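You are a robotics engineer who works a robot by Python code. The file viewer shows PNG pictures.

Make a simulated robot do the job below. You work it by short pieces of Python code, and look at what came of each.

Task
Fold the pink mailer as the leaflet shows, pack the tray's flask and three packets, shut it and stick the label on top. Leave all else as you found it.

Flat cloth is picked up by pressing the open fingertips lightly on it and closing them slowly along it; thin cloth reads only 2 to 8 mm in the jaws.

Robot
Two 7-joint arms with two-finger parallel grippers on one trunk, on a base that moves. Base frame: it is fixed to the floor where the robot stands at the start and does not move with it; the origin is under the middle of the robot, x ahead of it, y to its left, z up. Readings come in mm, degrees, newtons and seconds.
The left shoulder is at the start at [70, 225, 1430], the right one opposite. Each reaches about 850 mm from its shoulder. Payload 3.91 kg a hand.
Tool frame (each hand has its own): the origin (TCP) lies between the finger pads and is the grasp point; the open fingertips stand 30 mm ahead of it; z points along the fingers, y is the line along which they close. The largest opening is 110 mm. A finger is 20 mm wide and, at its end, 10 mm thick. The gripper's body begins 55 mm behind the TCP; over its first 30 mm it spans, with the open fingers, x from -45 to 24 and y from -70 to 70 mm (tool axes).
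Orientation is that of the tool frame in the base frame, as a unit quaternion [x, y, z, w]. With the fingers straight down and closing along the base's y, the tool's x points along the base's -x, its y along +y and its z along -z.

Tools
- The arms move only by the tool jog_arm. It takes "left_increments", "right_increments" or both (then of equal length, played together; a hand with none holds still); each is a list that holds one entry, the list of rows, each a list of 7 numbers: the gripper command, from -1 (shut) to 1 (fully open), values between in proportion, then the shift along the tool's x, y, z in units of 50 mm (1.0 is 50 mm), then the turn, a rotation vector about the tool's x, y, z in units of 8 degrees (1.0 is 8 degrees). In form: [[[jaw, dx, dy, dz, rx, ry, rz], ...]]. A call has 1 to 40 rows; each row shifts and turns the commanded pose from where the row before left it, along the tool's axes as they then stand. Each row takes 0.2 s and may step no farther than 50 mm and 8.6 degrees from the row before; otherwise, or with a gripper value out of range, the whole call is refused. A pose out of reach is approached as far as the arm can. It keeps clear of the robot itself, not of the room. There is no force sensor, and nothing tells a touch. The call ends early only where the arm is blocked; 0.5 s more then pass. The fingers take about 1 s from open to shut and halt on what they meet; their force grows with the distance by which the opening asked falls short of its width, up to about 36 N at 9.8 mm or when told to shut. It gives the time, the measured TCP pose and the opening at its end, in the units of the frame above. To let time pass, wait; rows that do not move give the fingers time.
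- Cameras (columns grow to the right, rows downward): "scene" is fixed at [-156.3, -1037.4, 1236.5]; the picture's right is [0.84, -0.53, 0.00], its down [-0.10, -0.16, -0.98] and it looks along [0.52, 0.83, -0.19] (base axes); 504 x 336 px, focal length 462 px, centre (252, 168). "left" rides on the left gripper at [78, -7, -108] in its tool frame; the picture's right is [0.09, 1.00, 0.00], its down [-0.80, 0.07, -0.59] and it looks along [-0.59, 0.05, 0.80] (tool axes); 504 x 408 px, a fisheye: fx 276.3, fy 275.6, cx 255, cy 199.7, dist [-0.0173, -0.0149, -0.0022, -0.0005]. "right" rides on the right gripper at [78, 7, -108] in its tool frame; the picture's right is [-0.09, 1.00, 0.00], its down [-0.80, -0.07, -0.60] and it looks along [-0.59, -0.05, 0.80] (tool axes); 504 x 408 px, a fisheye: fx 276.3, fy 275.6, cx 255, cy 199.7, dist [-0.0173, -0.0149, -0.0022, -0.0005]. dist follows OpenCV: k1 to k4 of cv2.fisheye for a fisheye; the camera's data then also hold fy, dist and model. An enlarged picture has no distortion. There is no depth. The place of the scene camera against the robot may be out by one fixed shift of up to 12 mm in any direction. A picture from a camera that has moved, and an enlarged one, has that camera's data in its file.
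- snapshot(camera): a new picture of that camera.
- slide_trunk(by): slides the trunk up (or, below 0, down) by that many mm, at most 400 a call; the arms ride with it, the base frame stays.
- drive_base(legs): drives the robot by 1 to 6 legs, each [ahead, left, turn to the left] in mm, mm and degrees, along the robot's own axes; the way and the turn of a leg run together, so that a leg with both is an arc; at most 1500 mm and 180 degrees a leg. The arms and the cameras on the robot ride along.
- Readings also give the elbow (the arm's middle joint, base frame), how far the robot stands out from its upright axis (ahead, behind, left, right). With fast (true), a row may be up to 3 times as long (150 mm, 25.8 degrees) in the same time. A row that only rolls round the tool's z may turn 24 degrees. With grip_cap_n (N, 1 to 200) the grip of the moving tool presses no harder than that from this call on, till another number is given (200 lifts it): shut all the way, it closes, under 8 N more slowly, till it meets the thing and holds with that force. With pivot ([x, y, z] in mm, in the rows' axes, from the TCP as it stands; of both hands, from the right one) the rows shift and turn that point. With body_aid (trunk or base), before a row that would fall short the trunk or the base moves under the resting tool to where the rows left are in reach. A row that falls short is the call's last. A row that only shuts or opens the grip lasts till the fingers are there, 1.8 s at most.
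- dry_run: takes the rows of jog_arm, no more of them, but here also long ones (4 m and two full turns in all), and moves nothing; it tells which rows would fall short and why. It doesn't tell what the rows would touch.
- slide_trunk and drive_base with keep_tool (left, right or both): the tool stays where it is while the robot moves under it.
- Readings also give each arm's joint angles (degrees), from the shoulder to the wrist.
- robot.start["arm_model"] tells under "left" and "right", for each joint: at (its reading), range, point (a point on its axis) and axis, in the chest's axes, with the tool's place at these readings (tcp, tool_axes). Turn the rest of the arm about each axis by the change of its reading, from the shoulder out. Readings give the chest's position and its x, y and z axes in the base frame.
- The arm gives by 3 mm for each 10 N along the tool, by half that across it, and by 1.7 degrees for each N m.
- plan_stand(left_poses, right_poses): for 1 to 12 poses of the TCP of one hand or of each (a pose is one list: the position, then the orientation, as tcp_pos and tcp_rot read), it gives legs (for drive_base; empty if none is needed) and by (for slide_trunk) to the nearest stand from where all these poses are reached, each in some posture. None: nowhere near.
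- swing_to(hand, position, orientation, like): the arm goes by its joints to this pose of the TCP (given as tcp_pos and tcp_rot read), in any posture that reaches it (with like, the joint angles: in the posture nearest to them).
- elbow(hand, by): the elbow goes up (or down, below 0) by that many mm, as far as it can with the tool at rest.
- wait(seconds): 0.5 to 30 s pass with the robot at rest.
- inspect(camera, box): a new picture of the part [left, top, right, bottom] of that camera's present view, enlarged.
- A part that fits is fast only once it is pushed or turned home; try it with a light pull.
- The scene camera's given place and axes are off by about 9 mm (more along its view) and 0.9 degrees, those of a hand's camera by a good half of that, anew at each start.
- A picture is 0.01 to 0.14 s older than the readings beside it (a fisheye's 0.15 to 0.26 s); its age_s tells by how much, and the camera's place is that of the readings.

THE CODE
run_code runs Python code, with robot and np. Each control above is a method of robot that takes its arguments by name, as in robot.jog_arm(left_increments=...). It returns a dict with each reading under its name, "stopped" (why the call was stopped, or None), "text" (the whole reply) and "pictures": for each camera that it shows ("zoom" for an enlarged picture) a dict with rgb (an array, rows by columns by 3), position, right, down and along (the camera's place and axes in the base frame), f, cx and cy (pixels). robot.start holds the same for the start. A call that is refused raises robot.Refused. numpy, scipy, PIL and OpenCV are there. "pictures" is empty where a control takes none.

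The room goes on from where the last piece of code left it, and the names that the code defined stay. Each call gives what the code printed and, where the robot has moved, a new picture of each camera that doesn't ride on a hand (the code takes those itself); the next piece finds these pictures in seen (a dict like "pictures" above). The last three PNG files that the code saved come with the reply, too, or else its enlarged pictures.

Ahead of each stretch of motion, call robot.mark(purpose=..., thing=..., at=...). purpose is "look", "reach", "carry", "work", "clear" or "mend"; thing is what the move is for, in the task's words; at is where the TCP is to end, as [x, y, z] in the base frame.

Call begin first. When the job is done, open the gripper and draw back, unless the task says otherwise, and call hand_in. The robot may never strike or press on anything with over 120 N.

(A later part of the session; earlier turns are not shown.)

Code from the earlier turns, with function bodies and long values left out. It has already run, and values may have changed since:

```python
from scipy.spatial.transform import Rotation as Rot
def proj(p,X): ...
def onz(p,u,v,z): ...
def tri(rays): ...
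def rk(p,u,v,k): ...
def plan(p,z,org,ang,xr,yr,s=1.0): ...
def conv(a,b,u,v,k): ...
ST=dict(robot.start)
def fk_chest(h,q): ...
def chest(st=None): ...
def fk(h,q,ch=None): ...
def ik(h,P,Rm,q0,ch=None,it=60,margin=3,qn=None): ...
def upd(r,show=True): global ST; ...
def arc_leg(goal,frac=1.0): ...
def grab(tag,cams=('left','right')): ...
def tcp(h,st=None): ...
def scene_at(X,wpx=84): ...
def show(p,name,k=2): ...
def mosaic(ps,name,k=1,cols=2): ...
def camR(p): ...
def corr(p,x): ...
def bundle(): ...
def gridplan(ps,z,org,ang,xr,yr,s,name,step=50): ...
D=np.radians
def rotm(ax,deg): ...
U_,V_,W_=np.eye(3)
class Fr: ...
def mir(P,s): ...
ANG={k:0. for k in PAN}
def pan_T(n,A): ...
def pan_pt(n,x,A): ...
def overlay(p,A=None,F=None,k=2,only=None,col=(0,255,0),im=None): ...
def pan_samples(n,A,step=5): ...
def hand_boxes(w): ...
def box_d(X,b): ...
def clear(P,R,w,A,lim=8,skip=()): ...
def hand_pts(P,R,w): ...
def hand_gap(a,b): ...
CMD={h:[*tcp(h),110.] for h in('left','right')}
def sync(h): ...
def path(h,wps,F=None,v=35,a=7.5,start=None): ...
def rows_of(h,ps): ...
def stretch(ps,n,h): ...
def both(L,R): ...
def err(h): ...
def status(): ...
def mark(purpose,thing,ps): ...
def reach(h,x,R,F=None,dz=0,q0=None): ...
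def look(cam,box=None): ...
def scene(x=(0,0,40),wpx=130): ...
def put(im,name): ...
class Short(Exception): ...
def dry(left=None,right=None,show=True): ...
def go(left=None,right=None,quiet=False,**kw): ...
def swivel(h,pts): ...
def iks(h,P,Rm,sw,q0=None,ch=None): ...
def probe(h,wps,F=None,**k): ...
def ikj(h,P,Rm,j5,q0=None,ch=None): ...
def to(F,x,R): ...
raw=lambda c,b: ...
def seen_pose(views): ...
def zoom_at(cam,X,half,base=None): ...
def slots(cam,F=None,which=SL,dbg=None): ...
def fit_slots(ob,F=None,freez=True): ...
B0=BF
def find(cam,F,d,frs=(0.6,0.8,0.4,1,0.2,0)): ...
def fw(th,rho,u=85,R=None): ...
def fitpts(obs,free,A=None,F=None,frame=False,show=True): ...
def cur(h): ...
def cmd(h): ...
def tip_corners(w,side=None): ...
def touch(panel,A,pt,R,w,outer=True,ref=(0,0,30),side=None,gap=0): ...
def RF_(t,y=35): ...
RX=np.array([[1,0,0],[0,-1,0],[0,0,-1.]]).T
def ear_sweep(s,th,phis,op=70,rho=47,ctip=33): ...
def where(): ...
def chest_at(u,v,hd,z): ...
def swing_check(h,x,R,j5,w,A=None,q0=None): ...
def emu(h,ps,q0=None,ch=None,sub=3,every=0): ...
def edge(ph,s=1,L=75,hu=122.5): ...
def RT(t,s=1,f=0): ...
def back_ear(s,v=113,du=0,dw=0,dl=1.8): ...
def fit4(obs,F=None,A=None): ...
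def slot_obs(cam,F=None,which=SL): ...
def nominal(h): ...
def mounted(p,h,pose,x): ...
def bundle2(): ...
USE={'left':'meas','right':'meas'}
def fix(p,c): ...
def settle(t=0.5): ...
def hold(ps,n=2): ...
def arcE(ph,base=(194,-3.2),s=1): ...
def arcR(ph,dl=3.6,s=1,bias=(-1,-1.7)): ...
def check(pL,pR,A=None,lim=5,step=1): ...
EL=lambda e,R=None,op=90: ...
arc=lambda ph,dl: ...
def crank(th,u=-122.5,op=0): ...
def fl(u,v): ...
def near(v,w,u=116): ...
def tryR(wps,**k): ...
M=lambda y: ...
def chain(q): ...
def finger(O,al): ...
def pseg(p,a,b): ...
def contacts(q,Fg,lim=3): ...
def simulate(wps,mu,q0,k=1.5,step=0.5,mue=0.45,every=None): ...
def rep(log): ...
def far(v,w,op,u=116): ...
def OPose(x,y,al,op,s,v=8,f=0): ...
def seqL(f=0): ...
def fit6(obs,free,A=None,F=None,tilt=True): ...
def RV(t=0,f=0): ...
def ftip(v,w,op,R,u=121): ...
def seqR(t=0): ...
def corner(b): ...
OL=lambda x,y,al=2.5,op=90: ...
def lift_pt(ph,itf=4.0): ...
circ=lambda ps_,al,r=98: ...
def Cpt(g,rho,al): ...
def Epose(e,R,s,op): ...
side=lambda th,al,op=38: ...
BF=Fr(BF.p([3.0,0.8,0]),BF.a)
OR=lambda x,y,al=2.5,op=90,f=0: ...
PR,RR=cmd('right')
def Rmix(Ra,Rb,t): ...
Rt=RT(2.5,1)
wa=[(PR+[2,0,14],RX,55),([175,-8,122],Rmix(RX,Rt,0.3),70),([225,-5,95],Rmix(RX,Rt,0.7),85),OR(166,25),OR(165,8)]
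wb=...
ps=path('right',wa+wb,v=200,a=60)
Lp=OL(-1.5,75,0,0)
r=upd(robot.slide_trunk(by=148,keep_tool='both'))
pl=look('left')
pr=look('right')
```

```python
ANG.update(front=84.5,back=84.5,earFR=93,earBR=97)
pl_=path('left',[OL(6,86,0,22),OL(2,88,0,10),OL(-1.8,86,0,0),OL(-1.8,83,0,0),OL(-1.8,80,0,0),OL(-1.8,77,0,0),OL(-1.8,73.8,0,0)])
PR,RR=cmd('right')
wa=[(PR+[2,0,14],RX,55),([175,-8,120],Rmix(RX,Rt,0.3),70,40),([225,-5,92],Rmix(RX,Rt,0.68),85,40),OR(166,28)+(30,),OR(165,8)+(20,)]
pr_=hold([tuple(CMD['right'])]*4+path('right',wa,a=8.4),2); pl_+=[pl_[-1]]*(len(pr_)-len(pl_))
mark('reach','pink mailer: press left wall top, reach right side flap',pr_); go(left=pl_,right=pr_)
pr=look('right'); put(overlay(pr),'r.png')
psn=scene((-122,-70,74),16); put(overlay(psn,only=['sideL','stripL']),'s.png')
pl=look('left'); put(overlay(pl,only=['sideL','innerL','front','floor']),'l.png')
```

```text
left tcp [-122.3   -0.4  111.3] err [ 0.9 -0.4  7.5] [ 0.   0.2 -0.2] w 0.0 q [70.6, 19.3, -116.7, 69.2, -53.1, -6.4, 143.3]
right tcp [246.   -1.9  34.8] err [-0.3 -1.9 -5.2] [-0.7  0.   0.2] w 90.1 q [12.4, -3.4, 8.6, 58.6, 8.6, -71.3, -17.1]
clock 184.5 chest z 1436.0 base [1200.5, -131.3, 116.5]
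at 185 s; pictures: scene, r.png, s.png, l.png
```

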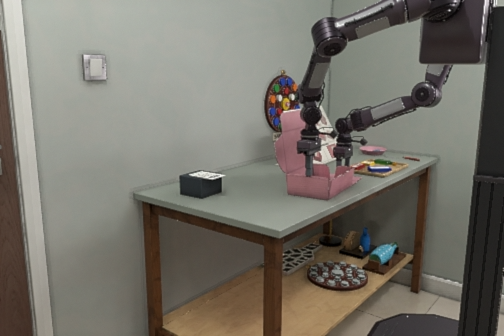

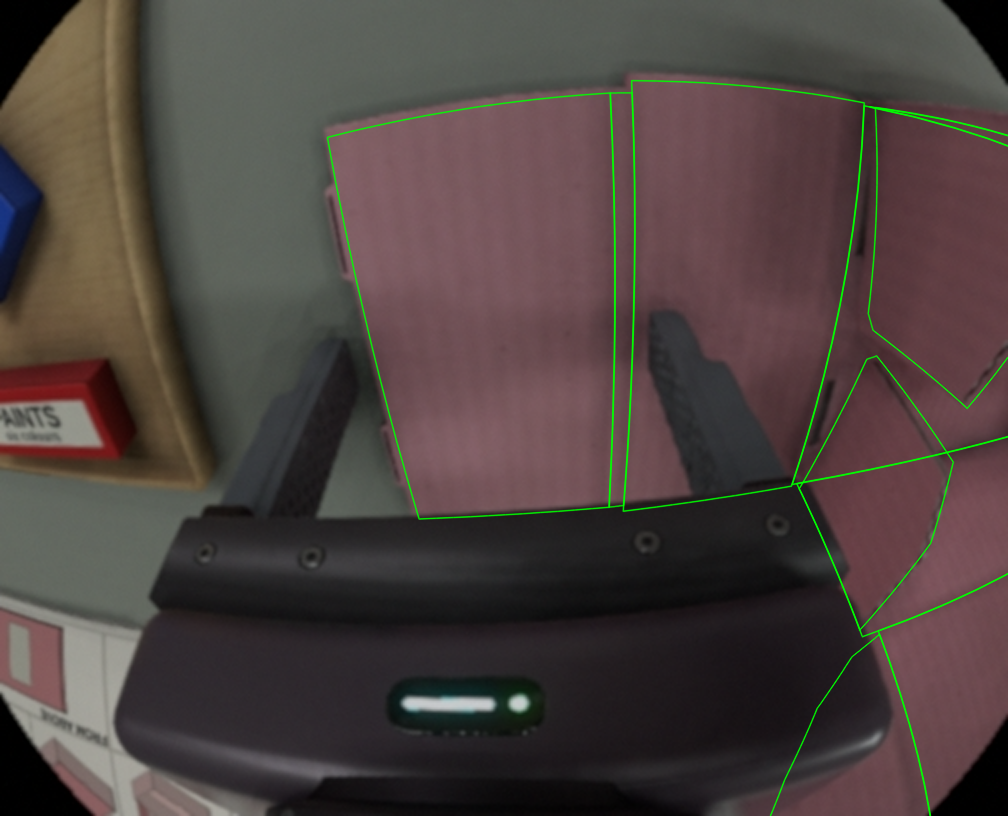

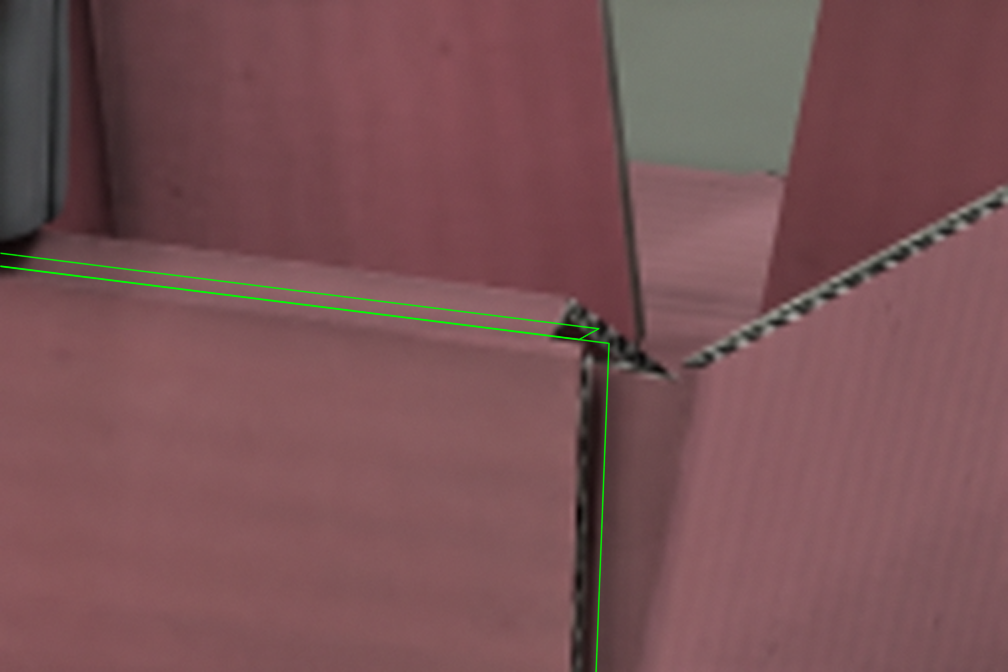

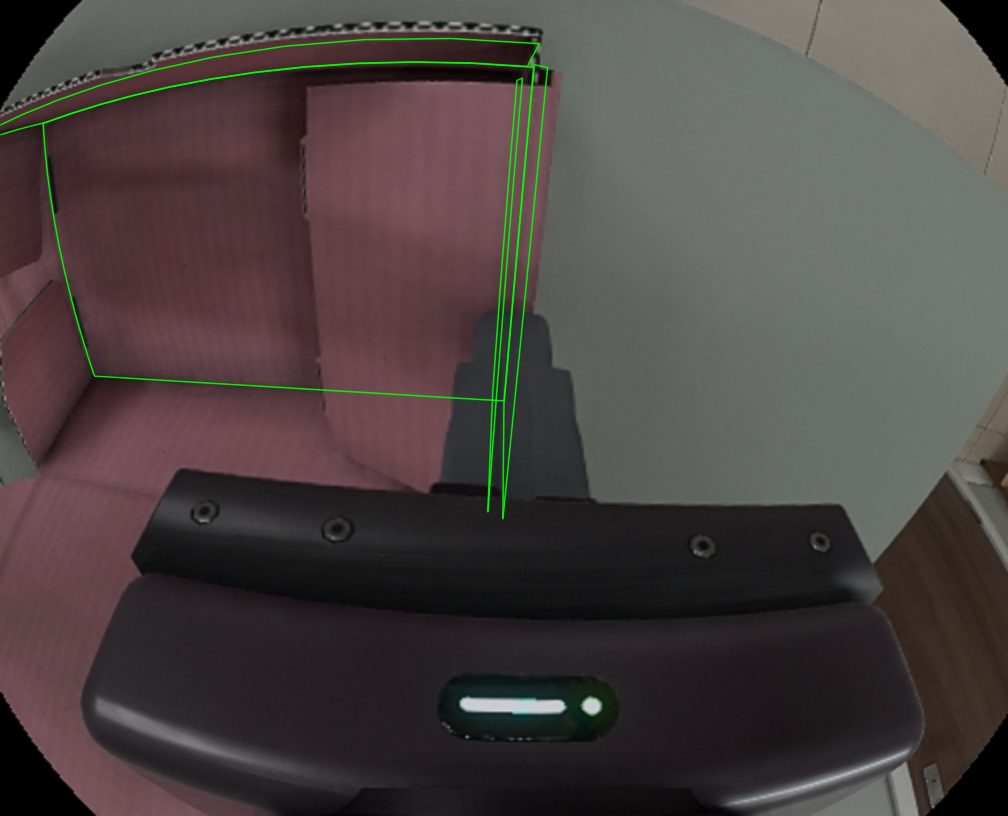

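```python
sync('right'); USE['right']='meas'
zr=look('right',[130,30,270,270]); put(overlay(zr,only=['innerR','stripR','sideR']),'r.png')
print(cur('right')[0])
pr=look('right'); ANG.update(front=80,back=80,sideL=89,stripL=60,innerL=55); put(overlay(pr,only=['earFR','earBR','front','back','dustR']),'r2.png')
```

```text
[246.01043785  -1.88292416  34.75465928]
at 185 s; pictures: r.png, r2.png
```

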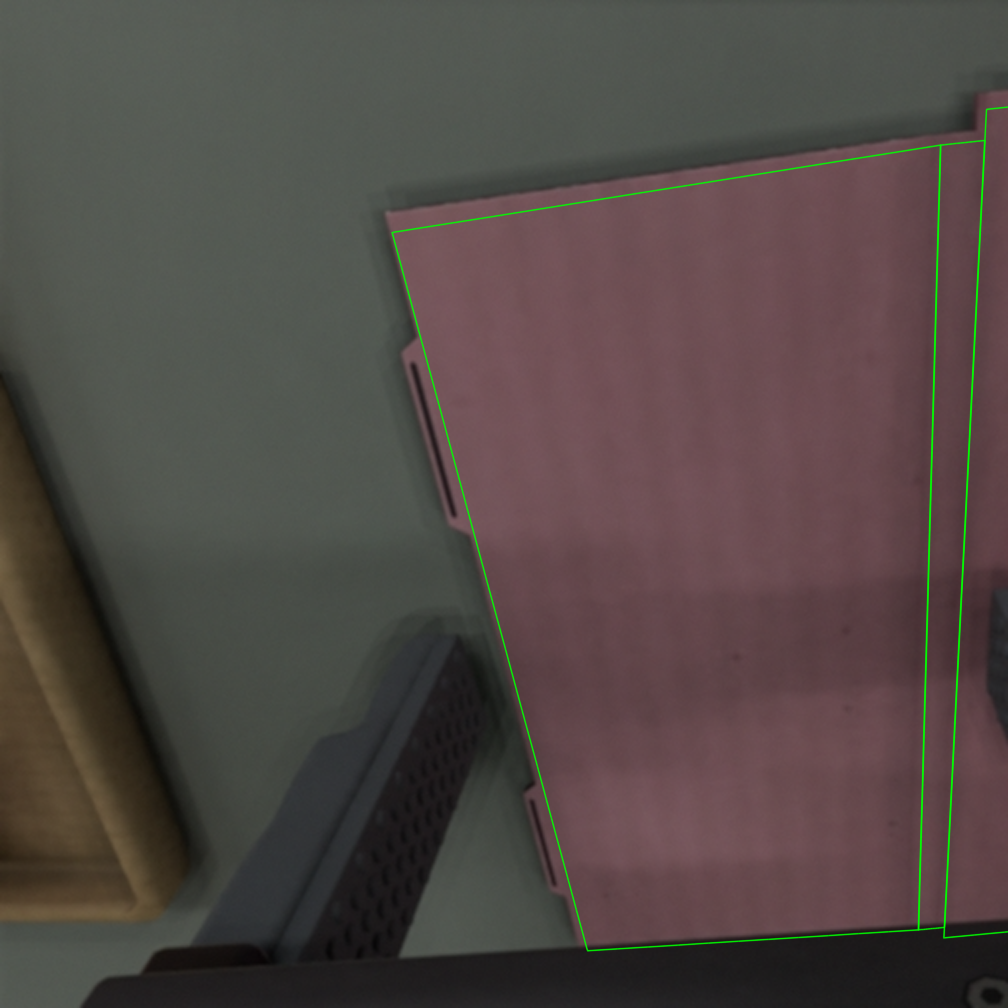

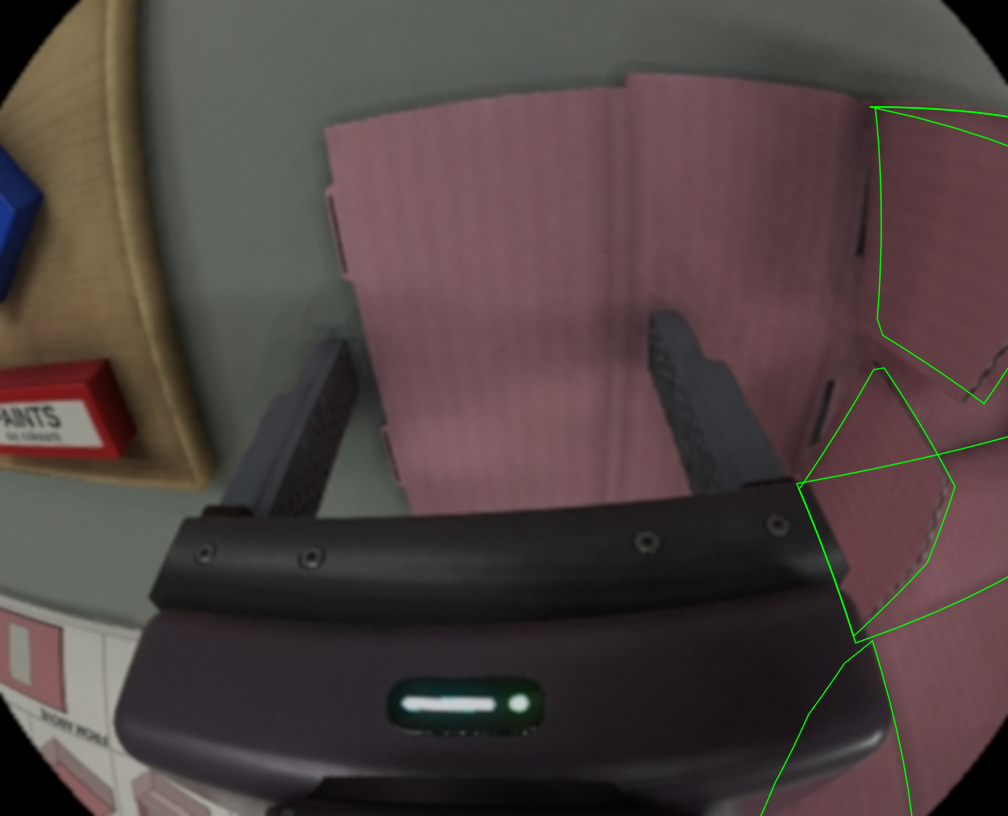

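```python
OR=lambda x,y,al=2.5,op=90,f=0: OPose(x,y,al,op,1,v=-2,f=f)
w=[OR(162.8,-3.1),OR(158.8,-3.1),OR(155.2,-3.1)]+[OR(lift_pt(p,i)[0],lift_pt(p,i)[1]-(0.7 if p<2 else 0)) for p,i in [(2.5,4.3),(6,4.3),(11,4.3),(17,4.3),(23,4.3),(29,4.3),(35,4.3),(42,4.4),(49,4.6),(55,5),(61,6.2)]]+[OR(113,57.5,4)]
pr_=hold(path('right',w),2)
mark('work','pink mailer: lift the right side flap',pr_); go(right=pr_)
A=dict(ANG); A.update(stripR=33,innerR=33)
pr=look('right'); put(overlay(pr,A,only=['innerR','stripR','sideR']),'r.png')
psn=scene((200,0,50),70); put(overlay(psn,A,only=['sideR','stripR','innerR']),'s.png')
```

```text
left tcp [-121.5   -0.4  110.2] err [ 1.7 -0.4  6.4] [ 0.   0.2 -0.2] w 0.0 q [70.6, 19.2, -116.7, 69.0, -53.1, -6.3, 143.3]
right tcp [195.   -0.9  90.2] err [-0.2  1.1 -0.4] [0.3 0.1 0. ] w 90.1 q [7.6, -6.1, 1.7, 73.2, 12.7, -80.2, -14.6]
clock 188.0 chest z 1436.0 base [1200.5, -131.3, 116.5]
at 188 s; pictures: scene, r.png, s.png
```

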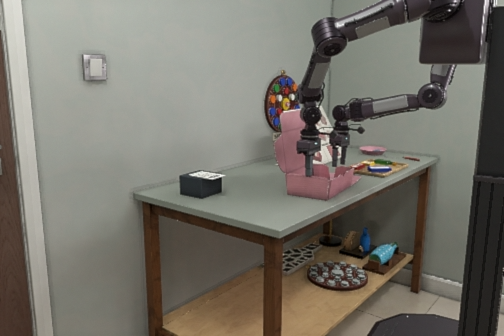

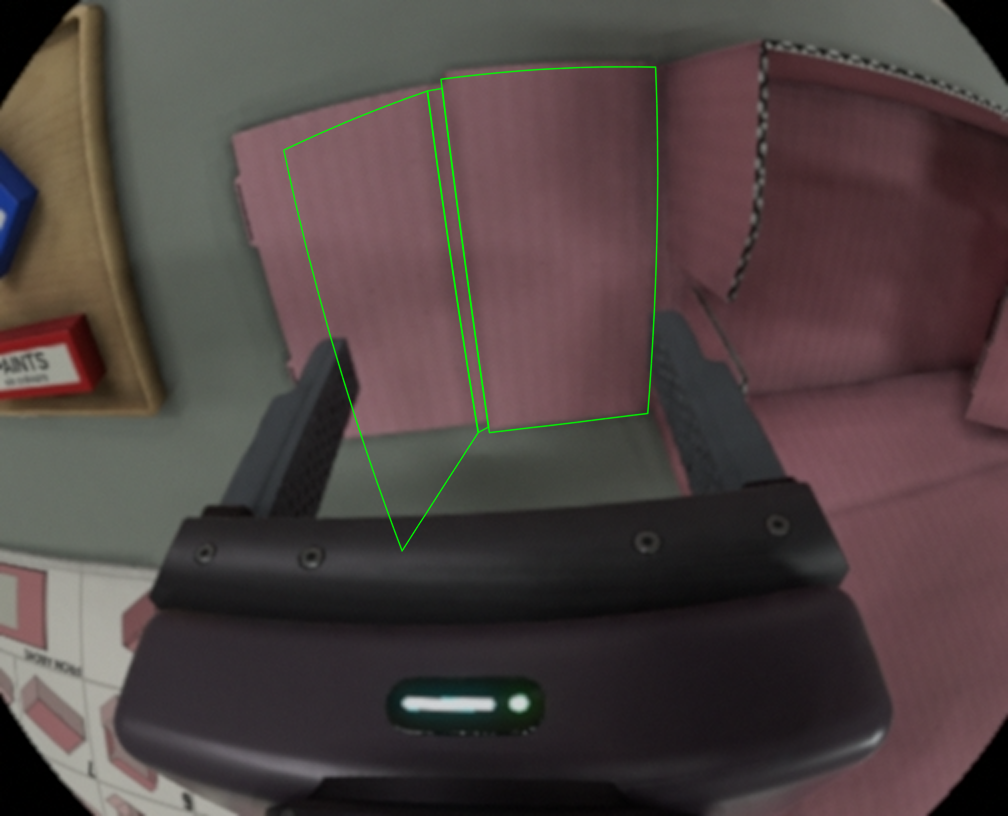

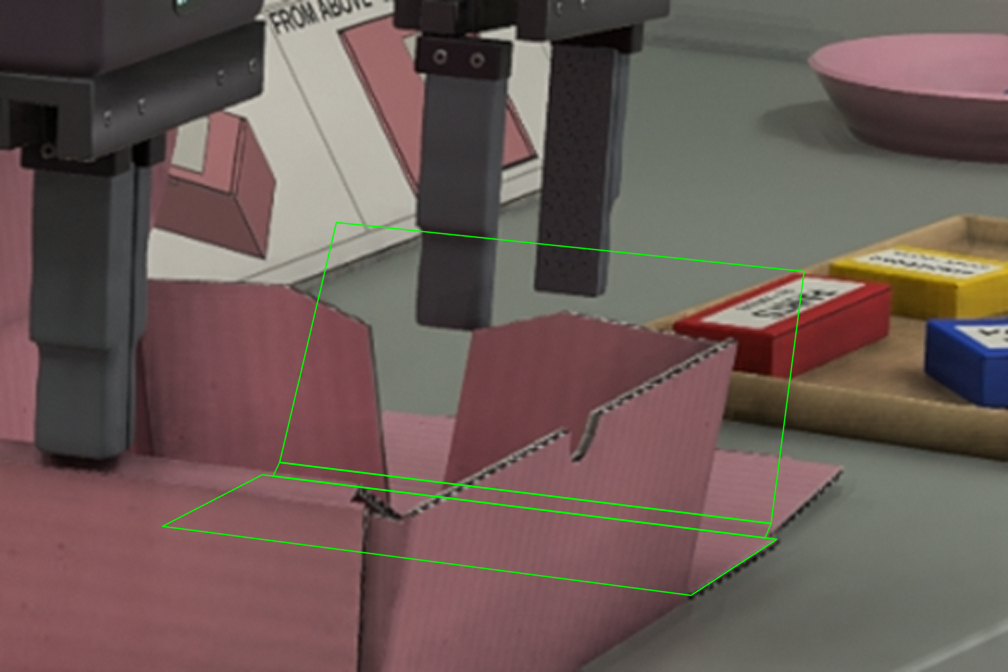

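```python
psn=scene((250,-70,0),28); put(overlay(psn,only=['sideR','stripR','innerR']),'s.png')
zr=look('right',[100,20,350,230]); put(overlay(zr,only=['innerR','stripR','sideR','floor']),'r.png')
```

```text
at 188 s; pictures: s.png, r.png
```

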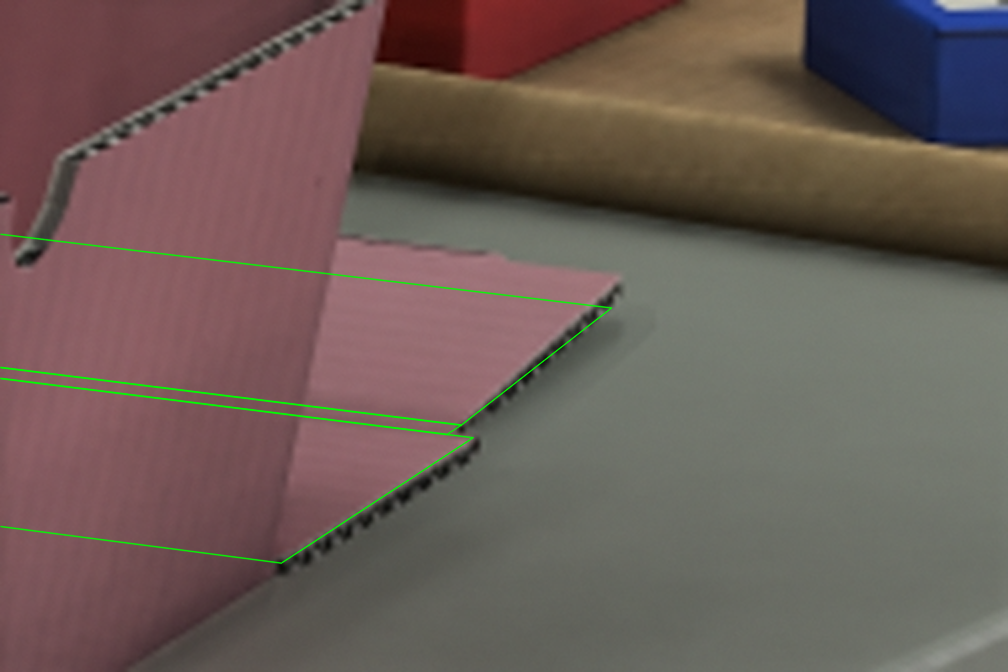

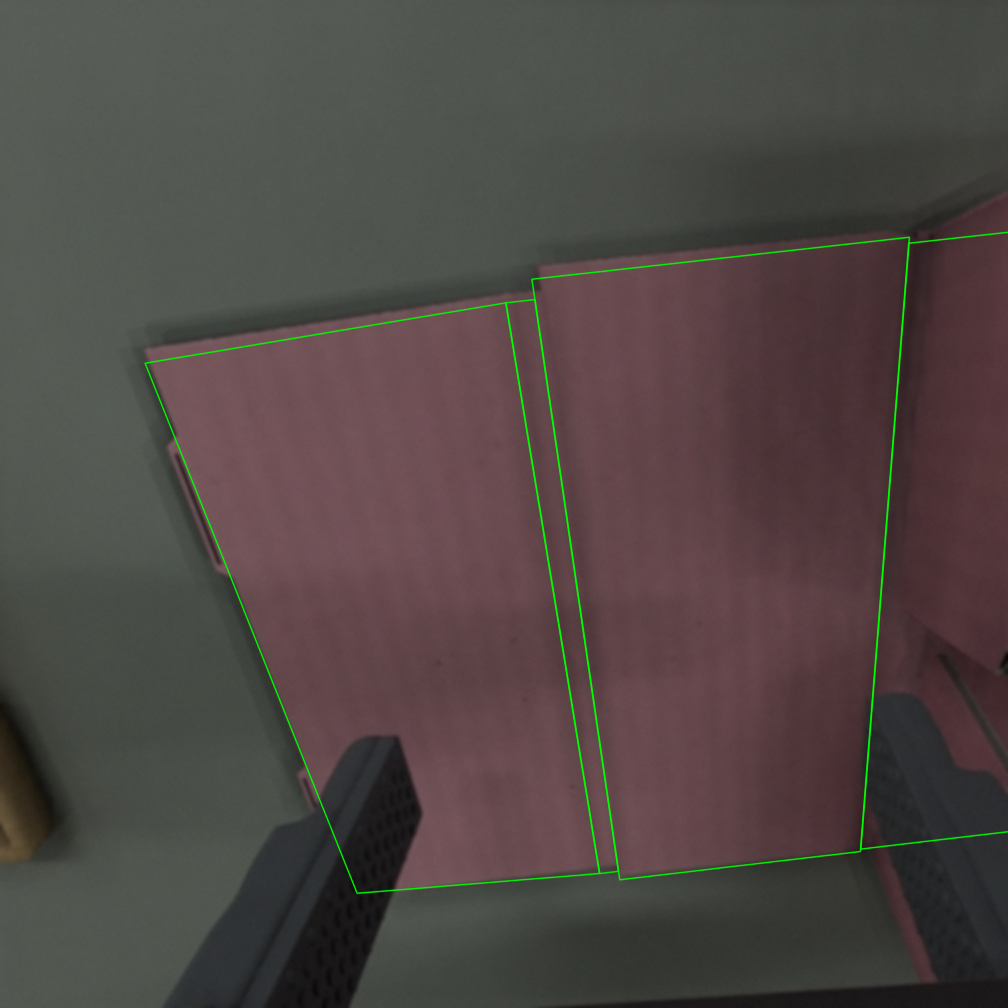

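```python
BF=Fr(BF.p([-1.5,-1.2,0]),BF.a)
OR=lambda x,y,al=2.5,op=90,f=0: OPose(x,y,al,op,1,v=-1,f=f)
w=[OR(150,38)+(26,),OR(163.5,14),OR(163.5,3),OR(162.3,-2.4),OR(158.8,-2.4),OR(155.3,-2.4)]+[OR(*lift_pt(p,i)) for p,i in [(3,4.3),(8,4.3),(14,4.3),(21,4.3),(28,4.3),(35,4.3),(42,4.3),(49,4.5),(55,5),(61,6.5)]]+[OR(112,57,8)]
pr_=hold(path('right',w),2)
mark('mend','pink mailer: lift the right side flap',pr_); go(right=pr_)
A=dict(ANG); A.update(stripR=33,innerR=33)
pr=look('right'); put(overlay(pr,A,only=['innerR','stripR','sideR']),'r.png')
psn=scene((200,0,50),70); put(overlay(psn,A,only=['sideR','stripR','innerR']),'s.png')
```

```text
left tcp [-119.4    0.9  110.1] err [ 2.3 -0.3  6.3] [ 0.   0.2 -0.2] w 0.0 q [70.6, 19.1, -116.7, 68.9, -53.0, -6.3, 143.2]
right tcp [198.2   1.2  91.6] err [ 1.6  2.2 -1.4] [ 0.2 -0.1 -0.3] w 90.7 q [8.1, -8.6, 7.4, 73.3, 9.7, -80.8, -16.6]
clock 192.1 chest z 1436.0 base [1200.5, -131.3, 116.5]
at 192 s; pictures: scene, r.png, s.png
```

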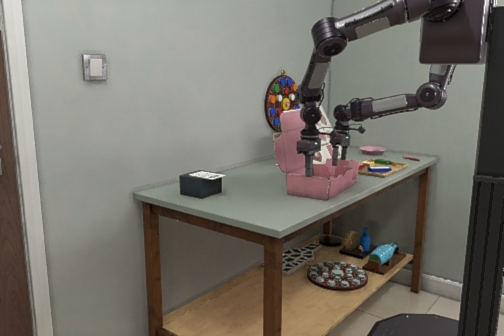

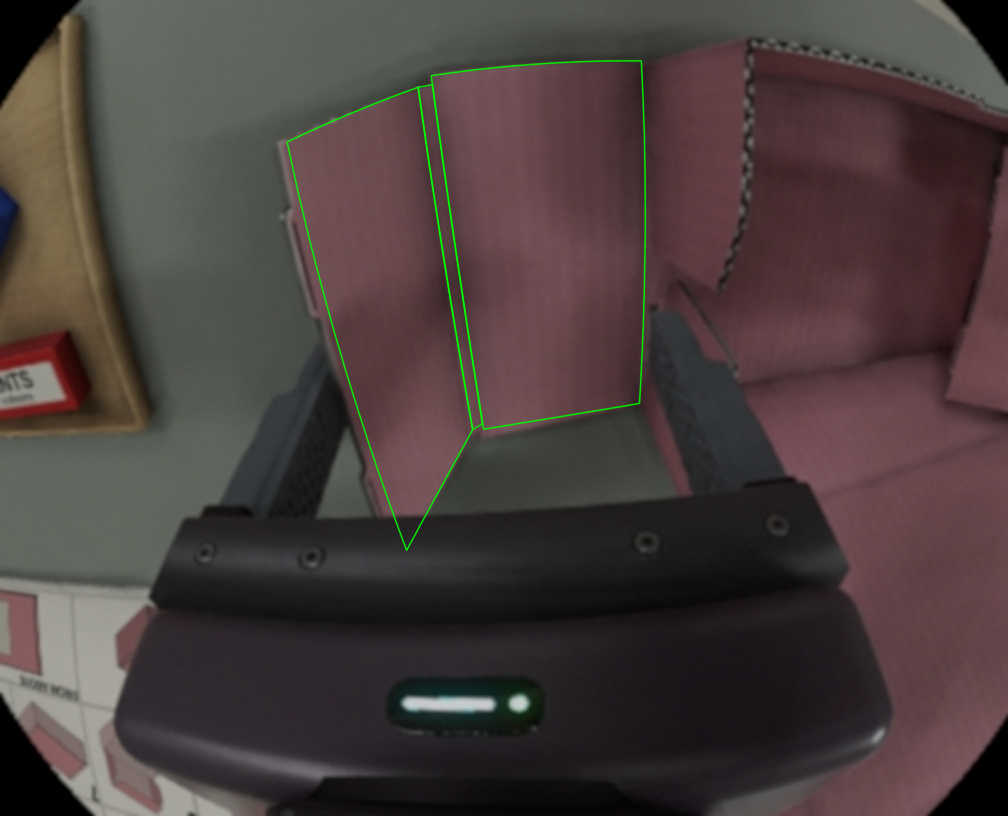

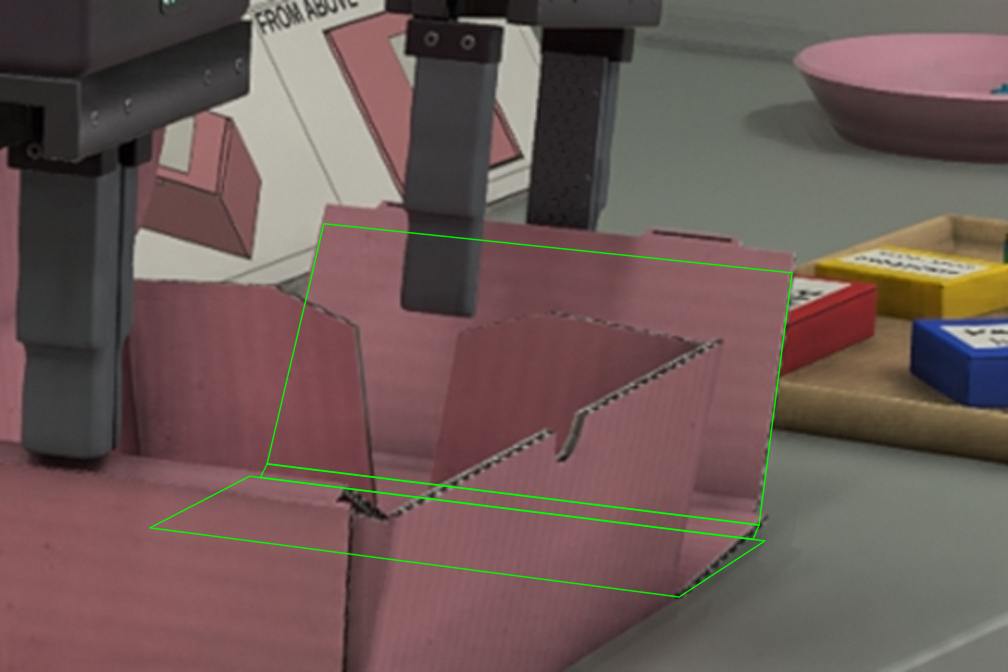

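```python
circR=lambda ps_,al,r=98: OR(r*np.cos(D(ps_)),r*np.sin(D(ps_)),al)
w=[OR(104,50,15),OR(95,45,21),OR(85,49,22),OR(72,63,17),OR(57,78,12),circR(65,9),circR(77,6),circR(89,3),circR(100,1),circR(108,0)]
pr_=path('right',w); mark('work','pink mailer: raise and crease the right side wall',pr_); go(right=pr_,quiet=True)
R0_=RT(0,1)
w=[OR(-22,120,0)+(28,),([68,-2,172],Rmix(R0_,RX,0.18),86,30),([100,0,168],Rmix(R0_,RX,0.55),80),([116,0,140],Rmix(R0_,RX,0.9),76),([119,0,120],RX,76)]
pr_=hold(path('right',w,a=8.4),2); 
A=dict(ANG); A.update(sideR=40,stripR=20,innerR=20); check(None,pr_[3:],A,lim=8)
mark('reach','pink mailer: right ears, to hold the walls upright',pr_); go(right=pr_)
ANG.update(sideR=40,stripR=20,innerR=20)
pr=look('right'); put(overlay(pr,only=['earFR','earBR','front','back','sideR','innerR']),'r.png')
psn=scene((130,0,70),70); put(overlay(psn,only=['sideR','stripR','innerR','earFR','earBR']),'s.png')
```

```text
0 r [ 68.  -2. 172.] 86 low 142 {} gap 67
1 r [ 76.  -2. 171.] 84 low 141 {} gap 73
2 r [ 84.  -1. 170.] 83 low 140 {} gap 82
3 r [ 92.  -0. 169.] 82 low 139 {} gap 92
4 r [100.  -0. 168.] 80 low 138 {} gap 103
5 r [104.   0. 161.] 79 low 131 {} gap 111
6 r [108.   0. 154.] 78 low 124 {} gap 115
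7 r [112.  -0. 147.] 77 low 117 {} gap 121
8 r [116.   0. 140.] 76 low 110 {} gap 128
9 r [118.  -0. 130.] 76 low 100 {} gap 131
10 r [119.  -0. 120.] 76 low 90 {} gap 135
11 r [119.  -0. 120.] 76 low 90 {} gap 135
12 r [119.  -0. 120.] 76 low 90 {} gap 135
left tcp [-119.8   -1.4  111. ] err [ 1.9 -2.6  7.2] [ 0.   0.2 -0.2] w 0.0 q [70.4, 19.1, -116.7, 68.9, -52.9, -6.4, 143.2]
right tcp [118.1  -0.  120.1] err [-0.9 -0.   0.1] [ 0.1 -0.4  0.1] w 75.8 q [19.0, 5.8, -17.9, 67.1, -59.2, -77.5, -17.4]
clock 198.7 chest z 1436.5 base [1200.5, -131.4, 116.5]
at 199 s; pictures: scene, r.png, s.png
```

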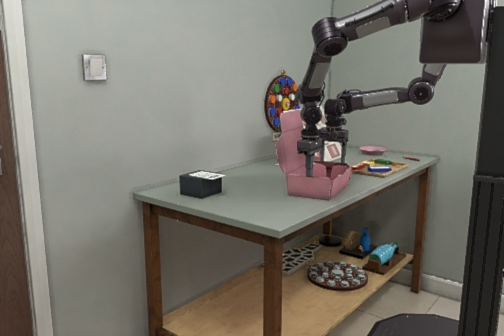

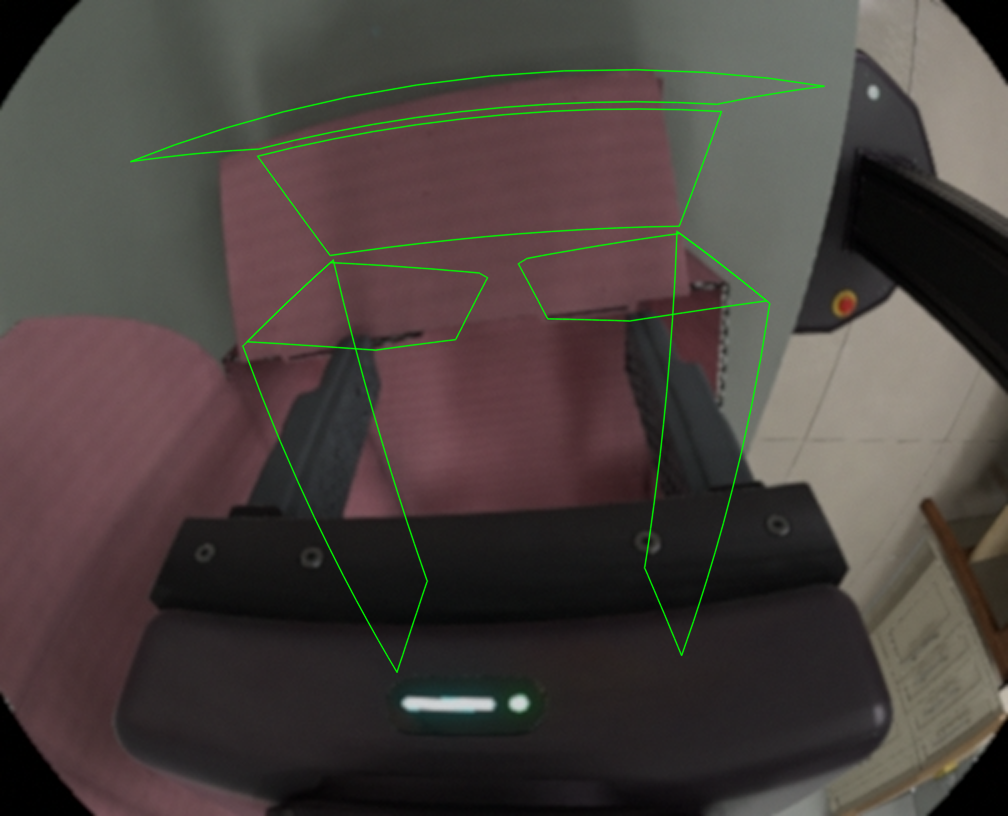

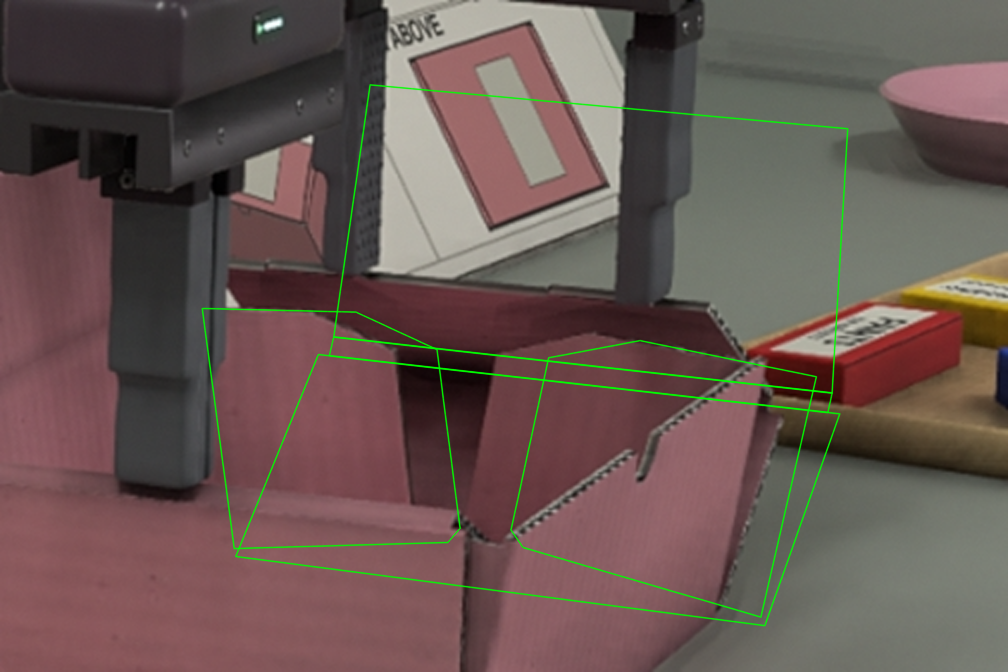

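```python
zr=look('right',[90,20,400,230]); show(zr,'r.png')
pl=look('left'); put(overlay(pl,only=['floor','front','back']),'l.png'); zl=look('left',[0,0,330,260]); show(zl,'l2.png')
```

```text
at 199 s; pictures: r.png, l.png, l2.png
```

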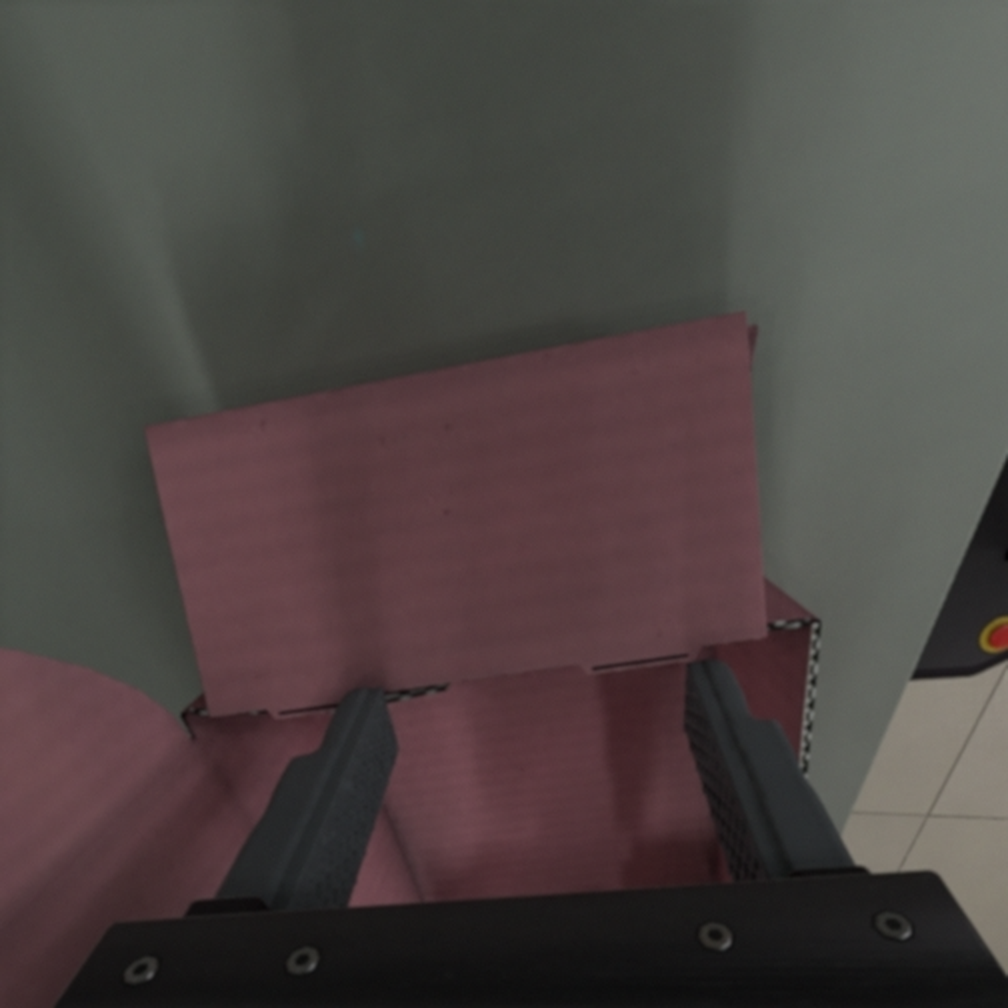

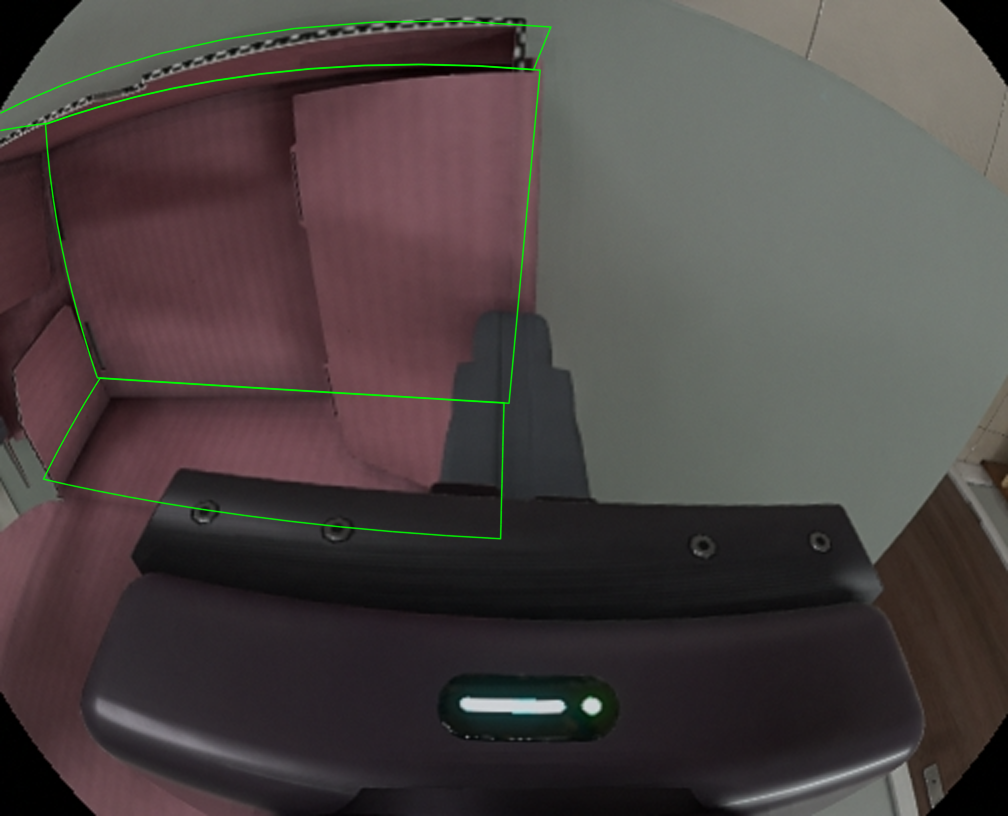

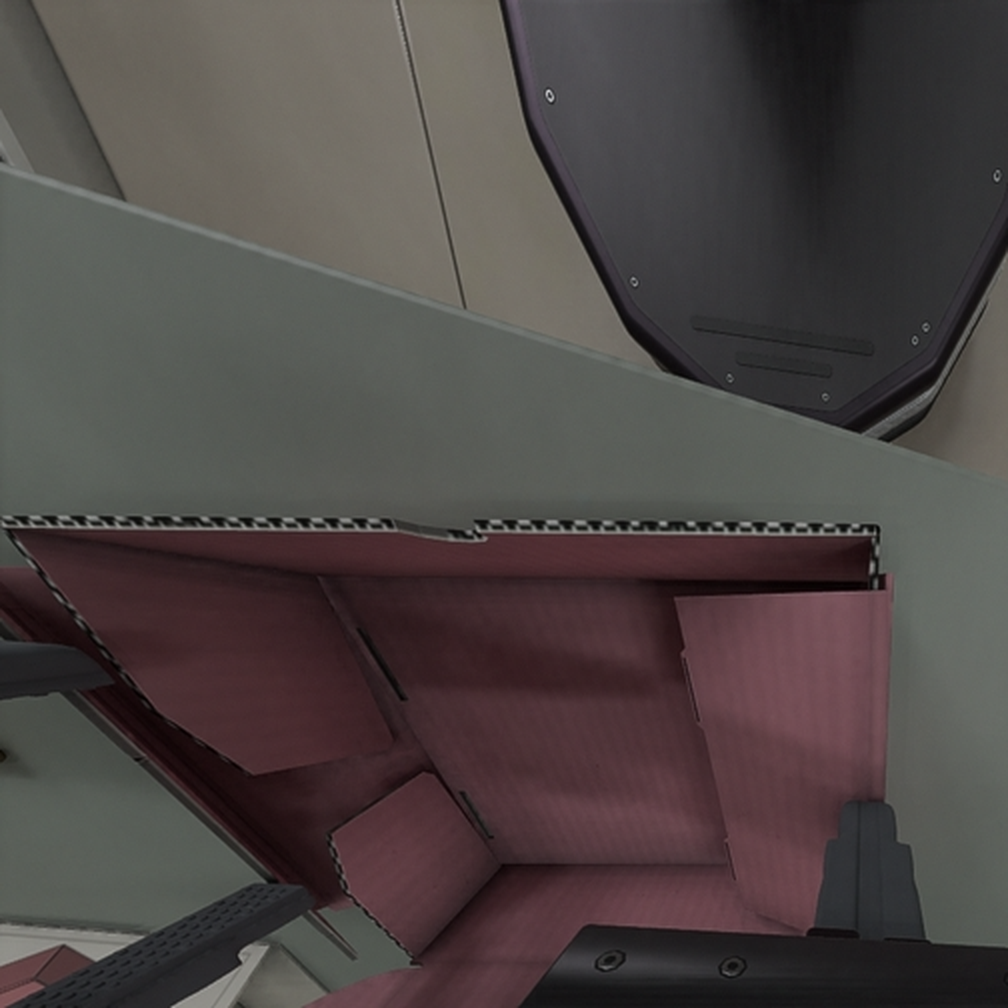

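```python
oR=[(zr,2,'innerR',(284.5,73),(207,712)),(zr,2,'innerR',(284.5,-73),(766,637)),(zr,2,'innerR',(208.5,76.5),(147,432)),(zr,2,'innerR',(208.5,-76.5),(745,314)),(zr,2,'sideR',(202.5,-80),(758,326)),(zr,2,'front',(122.5,-155.5),(815,624)),(zr,2,'back',(122.5,156.5),(185,715)),(psn,2,'innerR',(284.5,-73),(710,305)),(psn,2,'sideR',(202.5,-80),(781,420))]
oL=[(zl,2,'front',(-122.5,-155.5),(875,530)),(zl,2,'front',(122.5,-155.5),(5,521)),(zl,2,'floor',(119.3,-58),(360,628)),(zl,2,'floor',(119.3,-25.5),(404,700)),(zl,2,'floor',(119.3,25.5),(462,792)),(zl,2,'floor',(119.3,58),(492,838)),(zl,2,'earFR',(197.5,-138),(250,773)),(zl,2,'earBR',(197.5,138),(331,834)),(zl,2,'innerL',(-284.5,-73),(676,597)),(zl,2,'sideL',(-202.5,-80),(890,576)),(psn,2,'earFR',(173,-150),(597,335))]
A=dict(ANG); A.update(sideR=45,stripR=50,innerR=55)
A1,H1,_=fit6(oR+oL,['front','back','earFR','earBR','sideR','stripR','innerR','sideL','stripL','innerL'],A,tilt=False)
print(chain(np.radians([A1['sideR'],A1['stripR'],A1['innerR']])).round(1)); print(chain(np.radians([A1['sideL'],A1['stripL'],A1['innerL']])).round(1))
for h in('left','right'): print(h,H1.i(tcp(h)[0]).round(1),H1.i(CMD[h][0]).round(1))
for n,pt in[('earBR',(173,150)),('earFR',(173,-150))]: print(n,pan_pt(n,pt,A1).round(1))
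```

```text
{'front': 81.2, 'back': 82.1, 'earFR': 87.9, 'earBR': 95.9, 'sideR': 34.4, 'stripR': 23.4, 'innerR': 90.8, 'sideL': 88.8, 'stripL': 68.7, 'innerL': 46.7} [0.5 6.1 4.  0. ] res [1.2 0.2 1.2 0.1 0.8 1.1 1.3 0.6 0.9 0.5 2.4 0.6 1.  1.1 0.6 0.7 0.8 0.4
 0.1 1.4]
[[ 0.   0. ]
 [64.  43.8]
 [67.2 48.8]
 [ 2.3 88.5]]
[[  0.    0. ]
 [  1.6  77.5]
 [ -3.9  79.8]
 [-73.2  48.6]]
left [-120.5    0.9  111. ] [-122.2    3.6  103.8]
right [116.9 -14.3 120.1] [117.8 -14.3 120. ]
earBR [117.3  39.   77.2]
earFR [124.4 -40.1  77.9]
at 199 s; pictures: none, as the robot has not moved
```

```python
BF=H1; ANG.update(A1)
pr_=hold(path('right',[([114,-8,142],rotm(W_,-2.5)@RX,76,24),([110,-1,162],RX,76,24)]),2)
mark('mend','pink mailer: free the right flap from the fingertips',pr_); go(right=pr_)
A=dict(ANG); A.update(sideR=36,stripR=15,innerR=40)
pr=look('right'); put(overlay(pr,A,only=['earFR','earBR','front','back','sideR','innerR']),'r.png')
psn=scene((130,0,70),70); put(overlay(psn,A,only=['sideR','stripR','innerR','earFR','earBR']),'s.png')
```

```text
left tcp [-120.4    1.   111. ] err [ 1.8 -2.6  7.2] [ 0.   0.2 -0.2] w 0.0 q [70.4, 19.1, -116.7, 69.0, -52.9, -6.4, 143.3]
right tcp [109.2  -0.8 160.7] err [-0.8  0.2 -1.3] [ 0.2 -0.1 -0.2] w 75.8 q [20.3, 0.0, -9.7, 69.0, -68.4, -86.6, -17.5]
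clock 199.6 chest z 1436.4 base [1200.5, -131.3, 116.5]
at 200 s; pictures: scene, r.png, s.png
```

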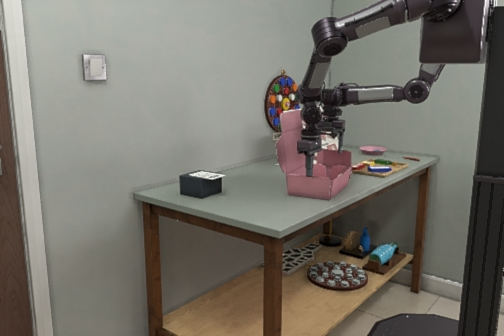

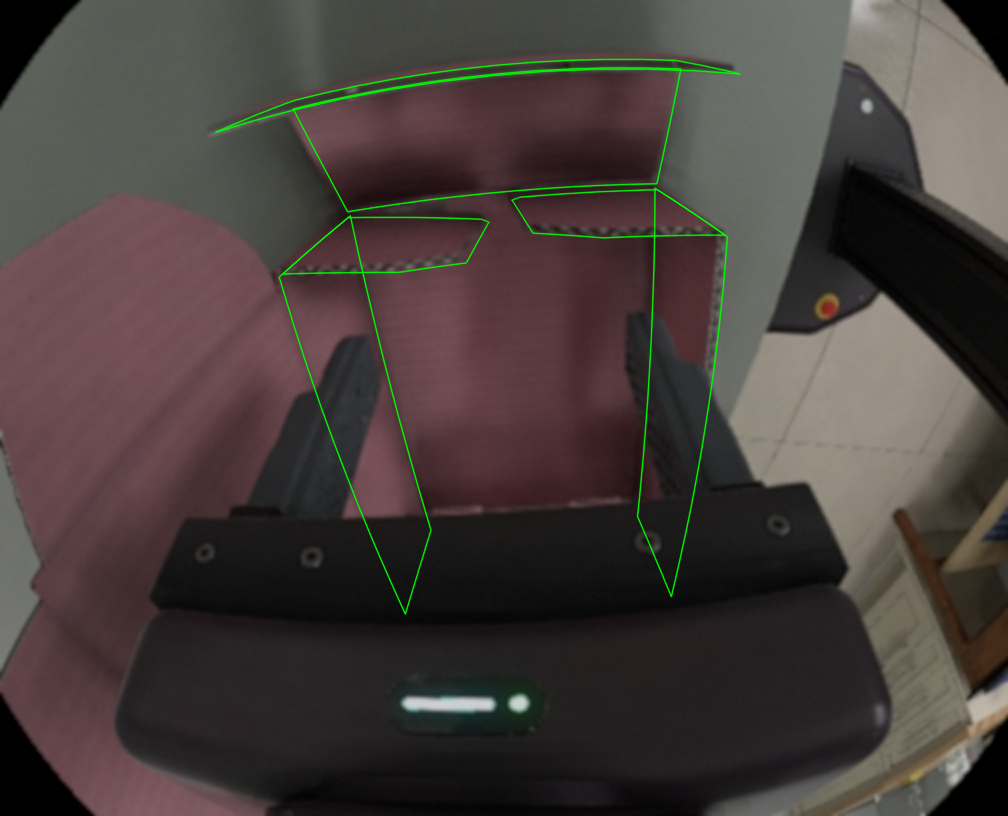

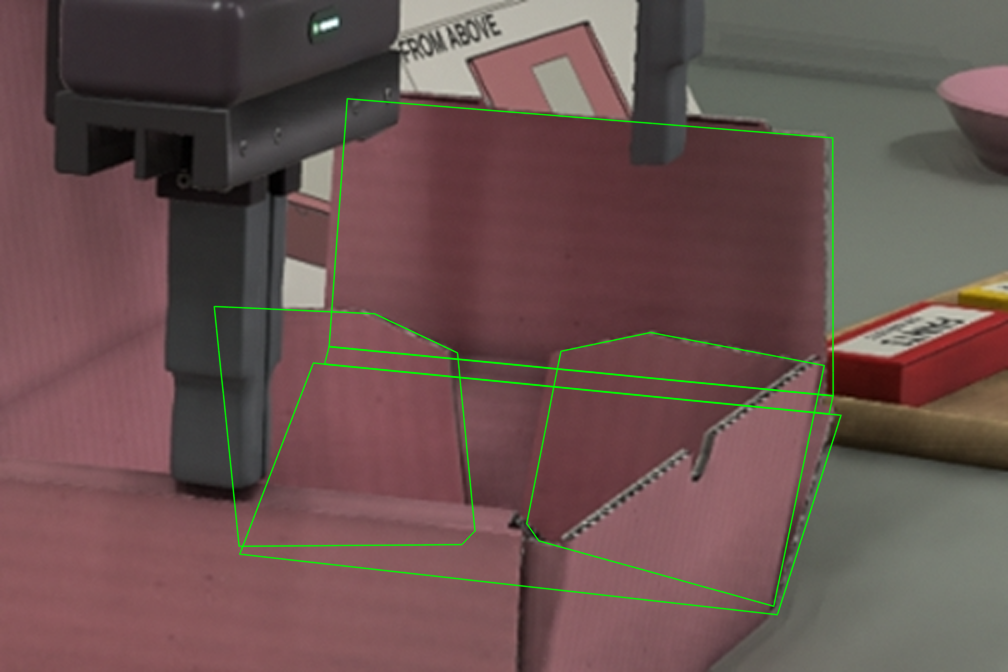

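```python
BF=Fr(BF.p([0.3,0.6,0]),BF.a+0.3); ANG.update(sideR=36,stripR=15,innerR=40)
RP=lambda op,z: ([121.5,0,z+30],RX,op)
pr_=hold(path('right',[RP(75,105)+(28,),RP(74,84)+(22,),RP(74,78),RP(74,73.6),RP(74,73.4),RP(67,73.2),RP(60,71.5),RP(53,69.5),RP(53,67.6)]),2)
mark('work','pink mailer: bring front and back walls upright and hold them',pr_); go(right=pr_)
ANG.update(front=88.5,back=88.5,stripL=85,innerL=35)
pr=look('right'); put(overlay(pr,only=['earFR','earBR','front','back']),'r.png')
pl=look('left'); put(overlay(pl,only=['floor','front','innerL']),'l.png')
psn=scene((-122,-50,74),30); put(overlay(psn,only=['sideL','stripL','front']),'s.png')
```

```text
left tcp [-122.     1.4  109.6] err [ 0.5 -2.2  5.8] [ 0.1  0.2 -0.2] w 0.0 q [70.2, 18.9, -116.8, 68.4, -52.7, -6.2, 143.0]
right tcp [121.5   1.6 101.3] err [-0.   1.6  3.7] [0.5 0.2 0.1] w 52.0 q [23.6, 7.8, -23.7, 59.6, -54.1, -70.2, -23.6]
clock 202.6 chest z 1436.6 base [1200.5, -131.3, 116.5]
at 203 s; pictures: scene, r.png, l.png, s.png
```

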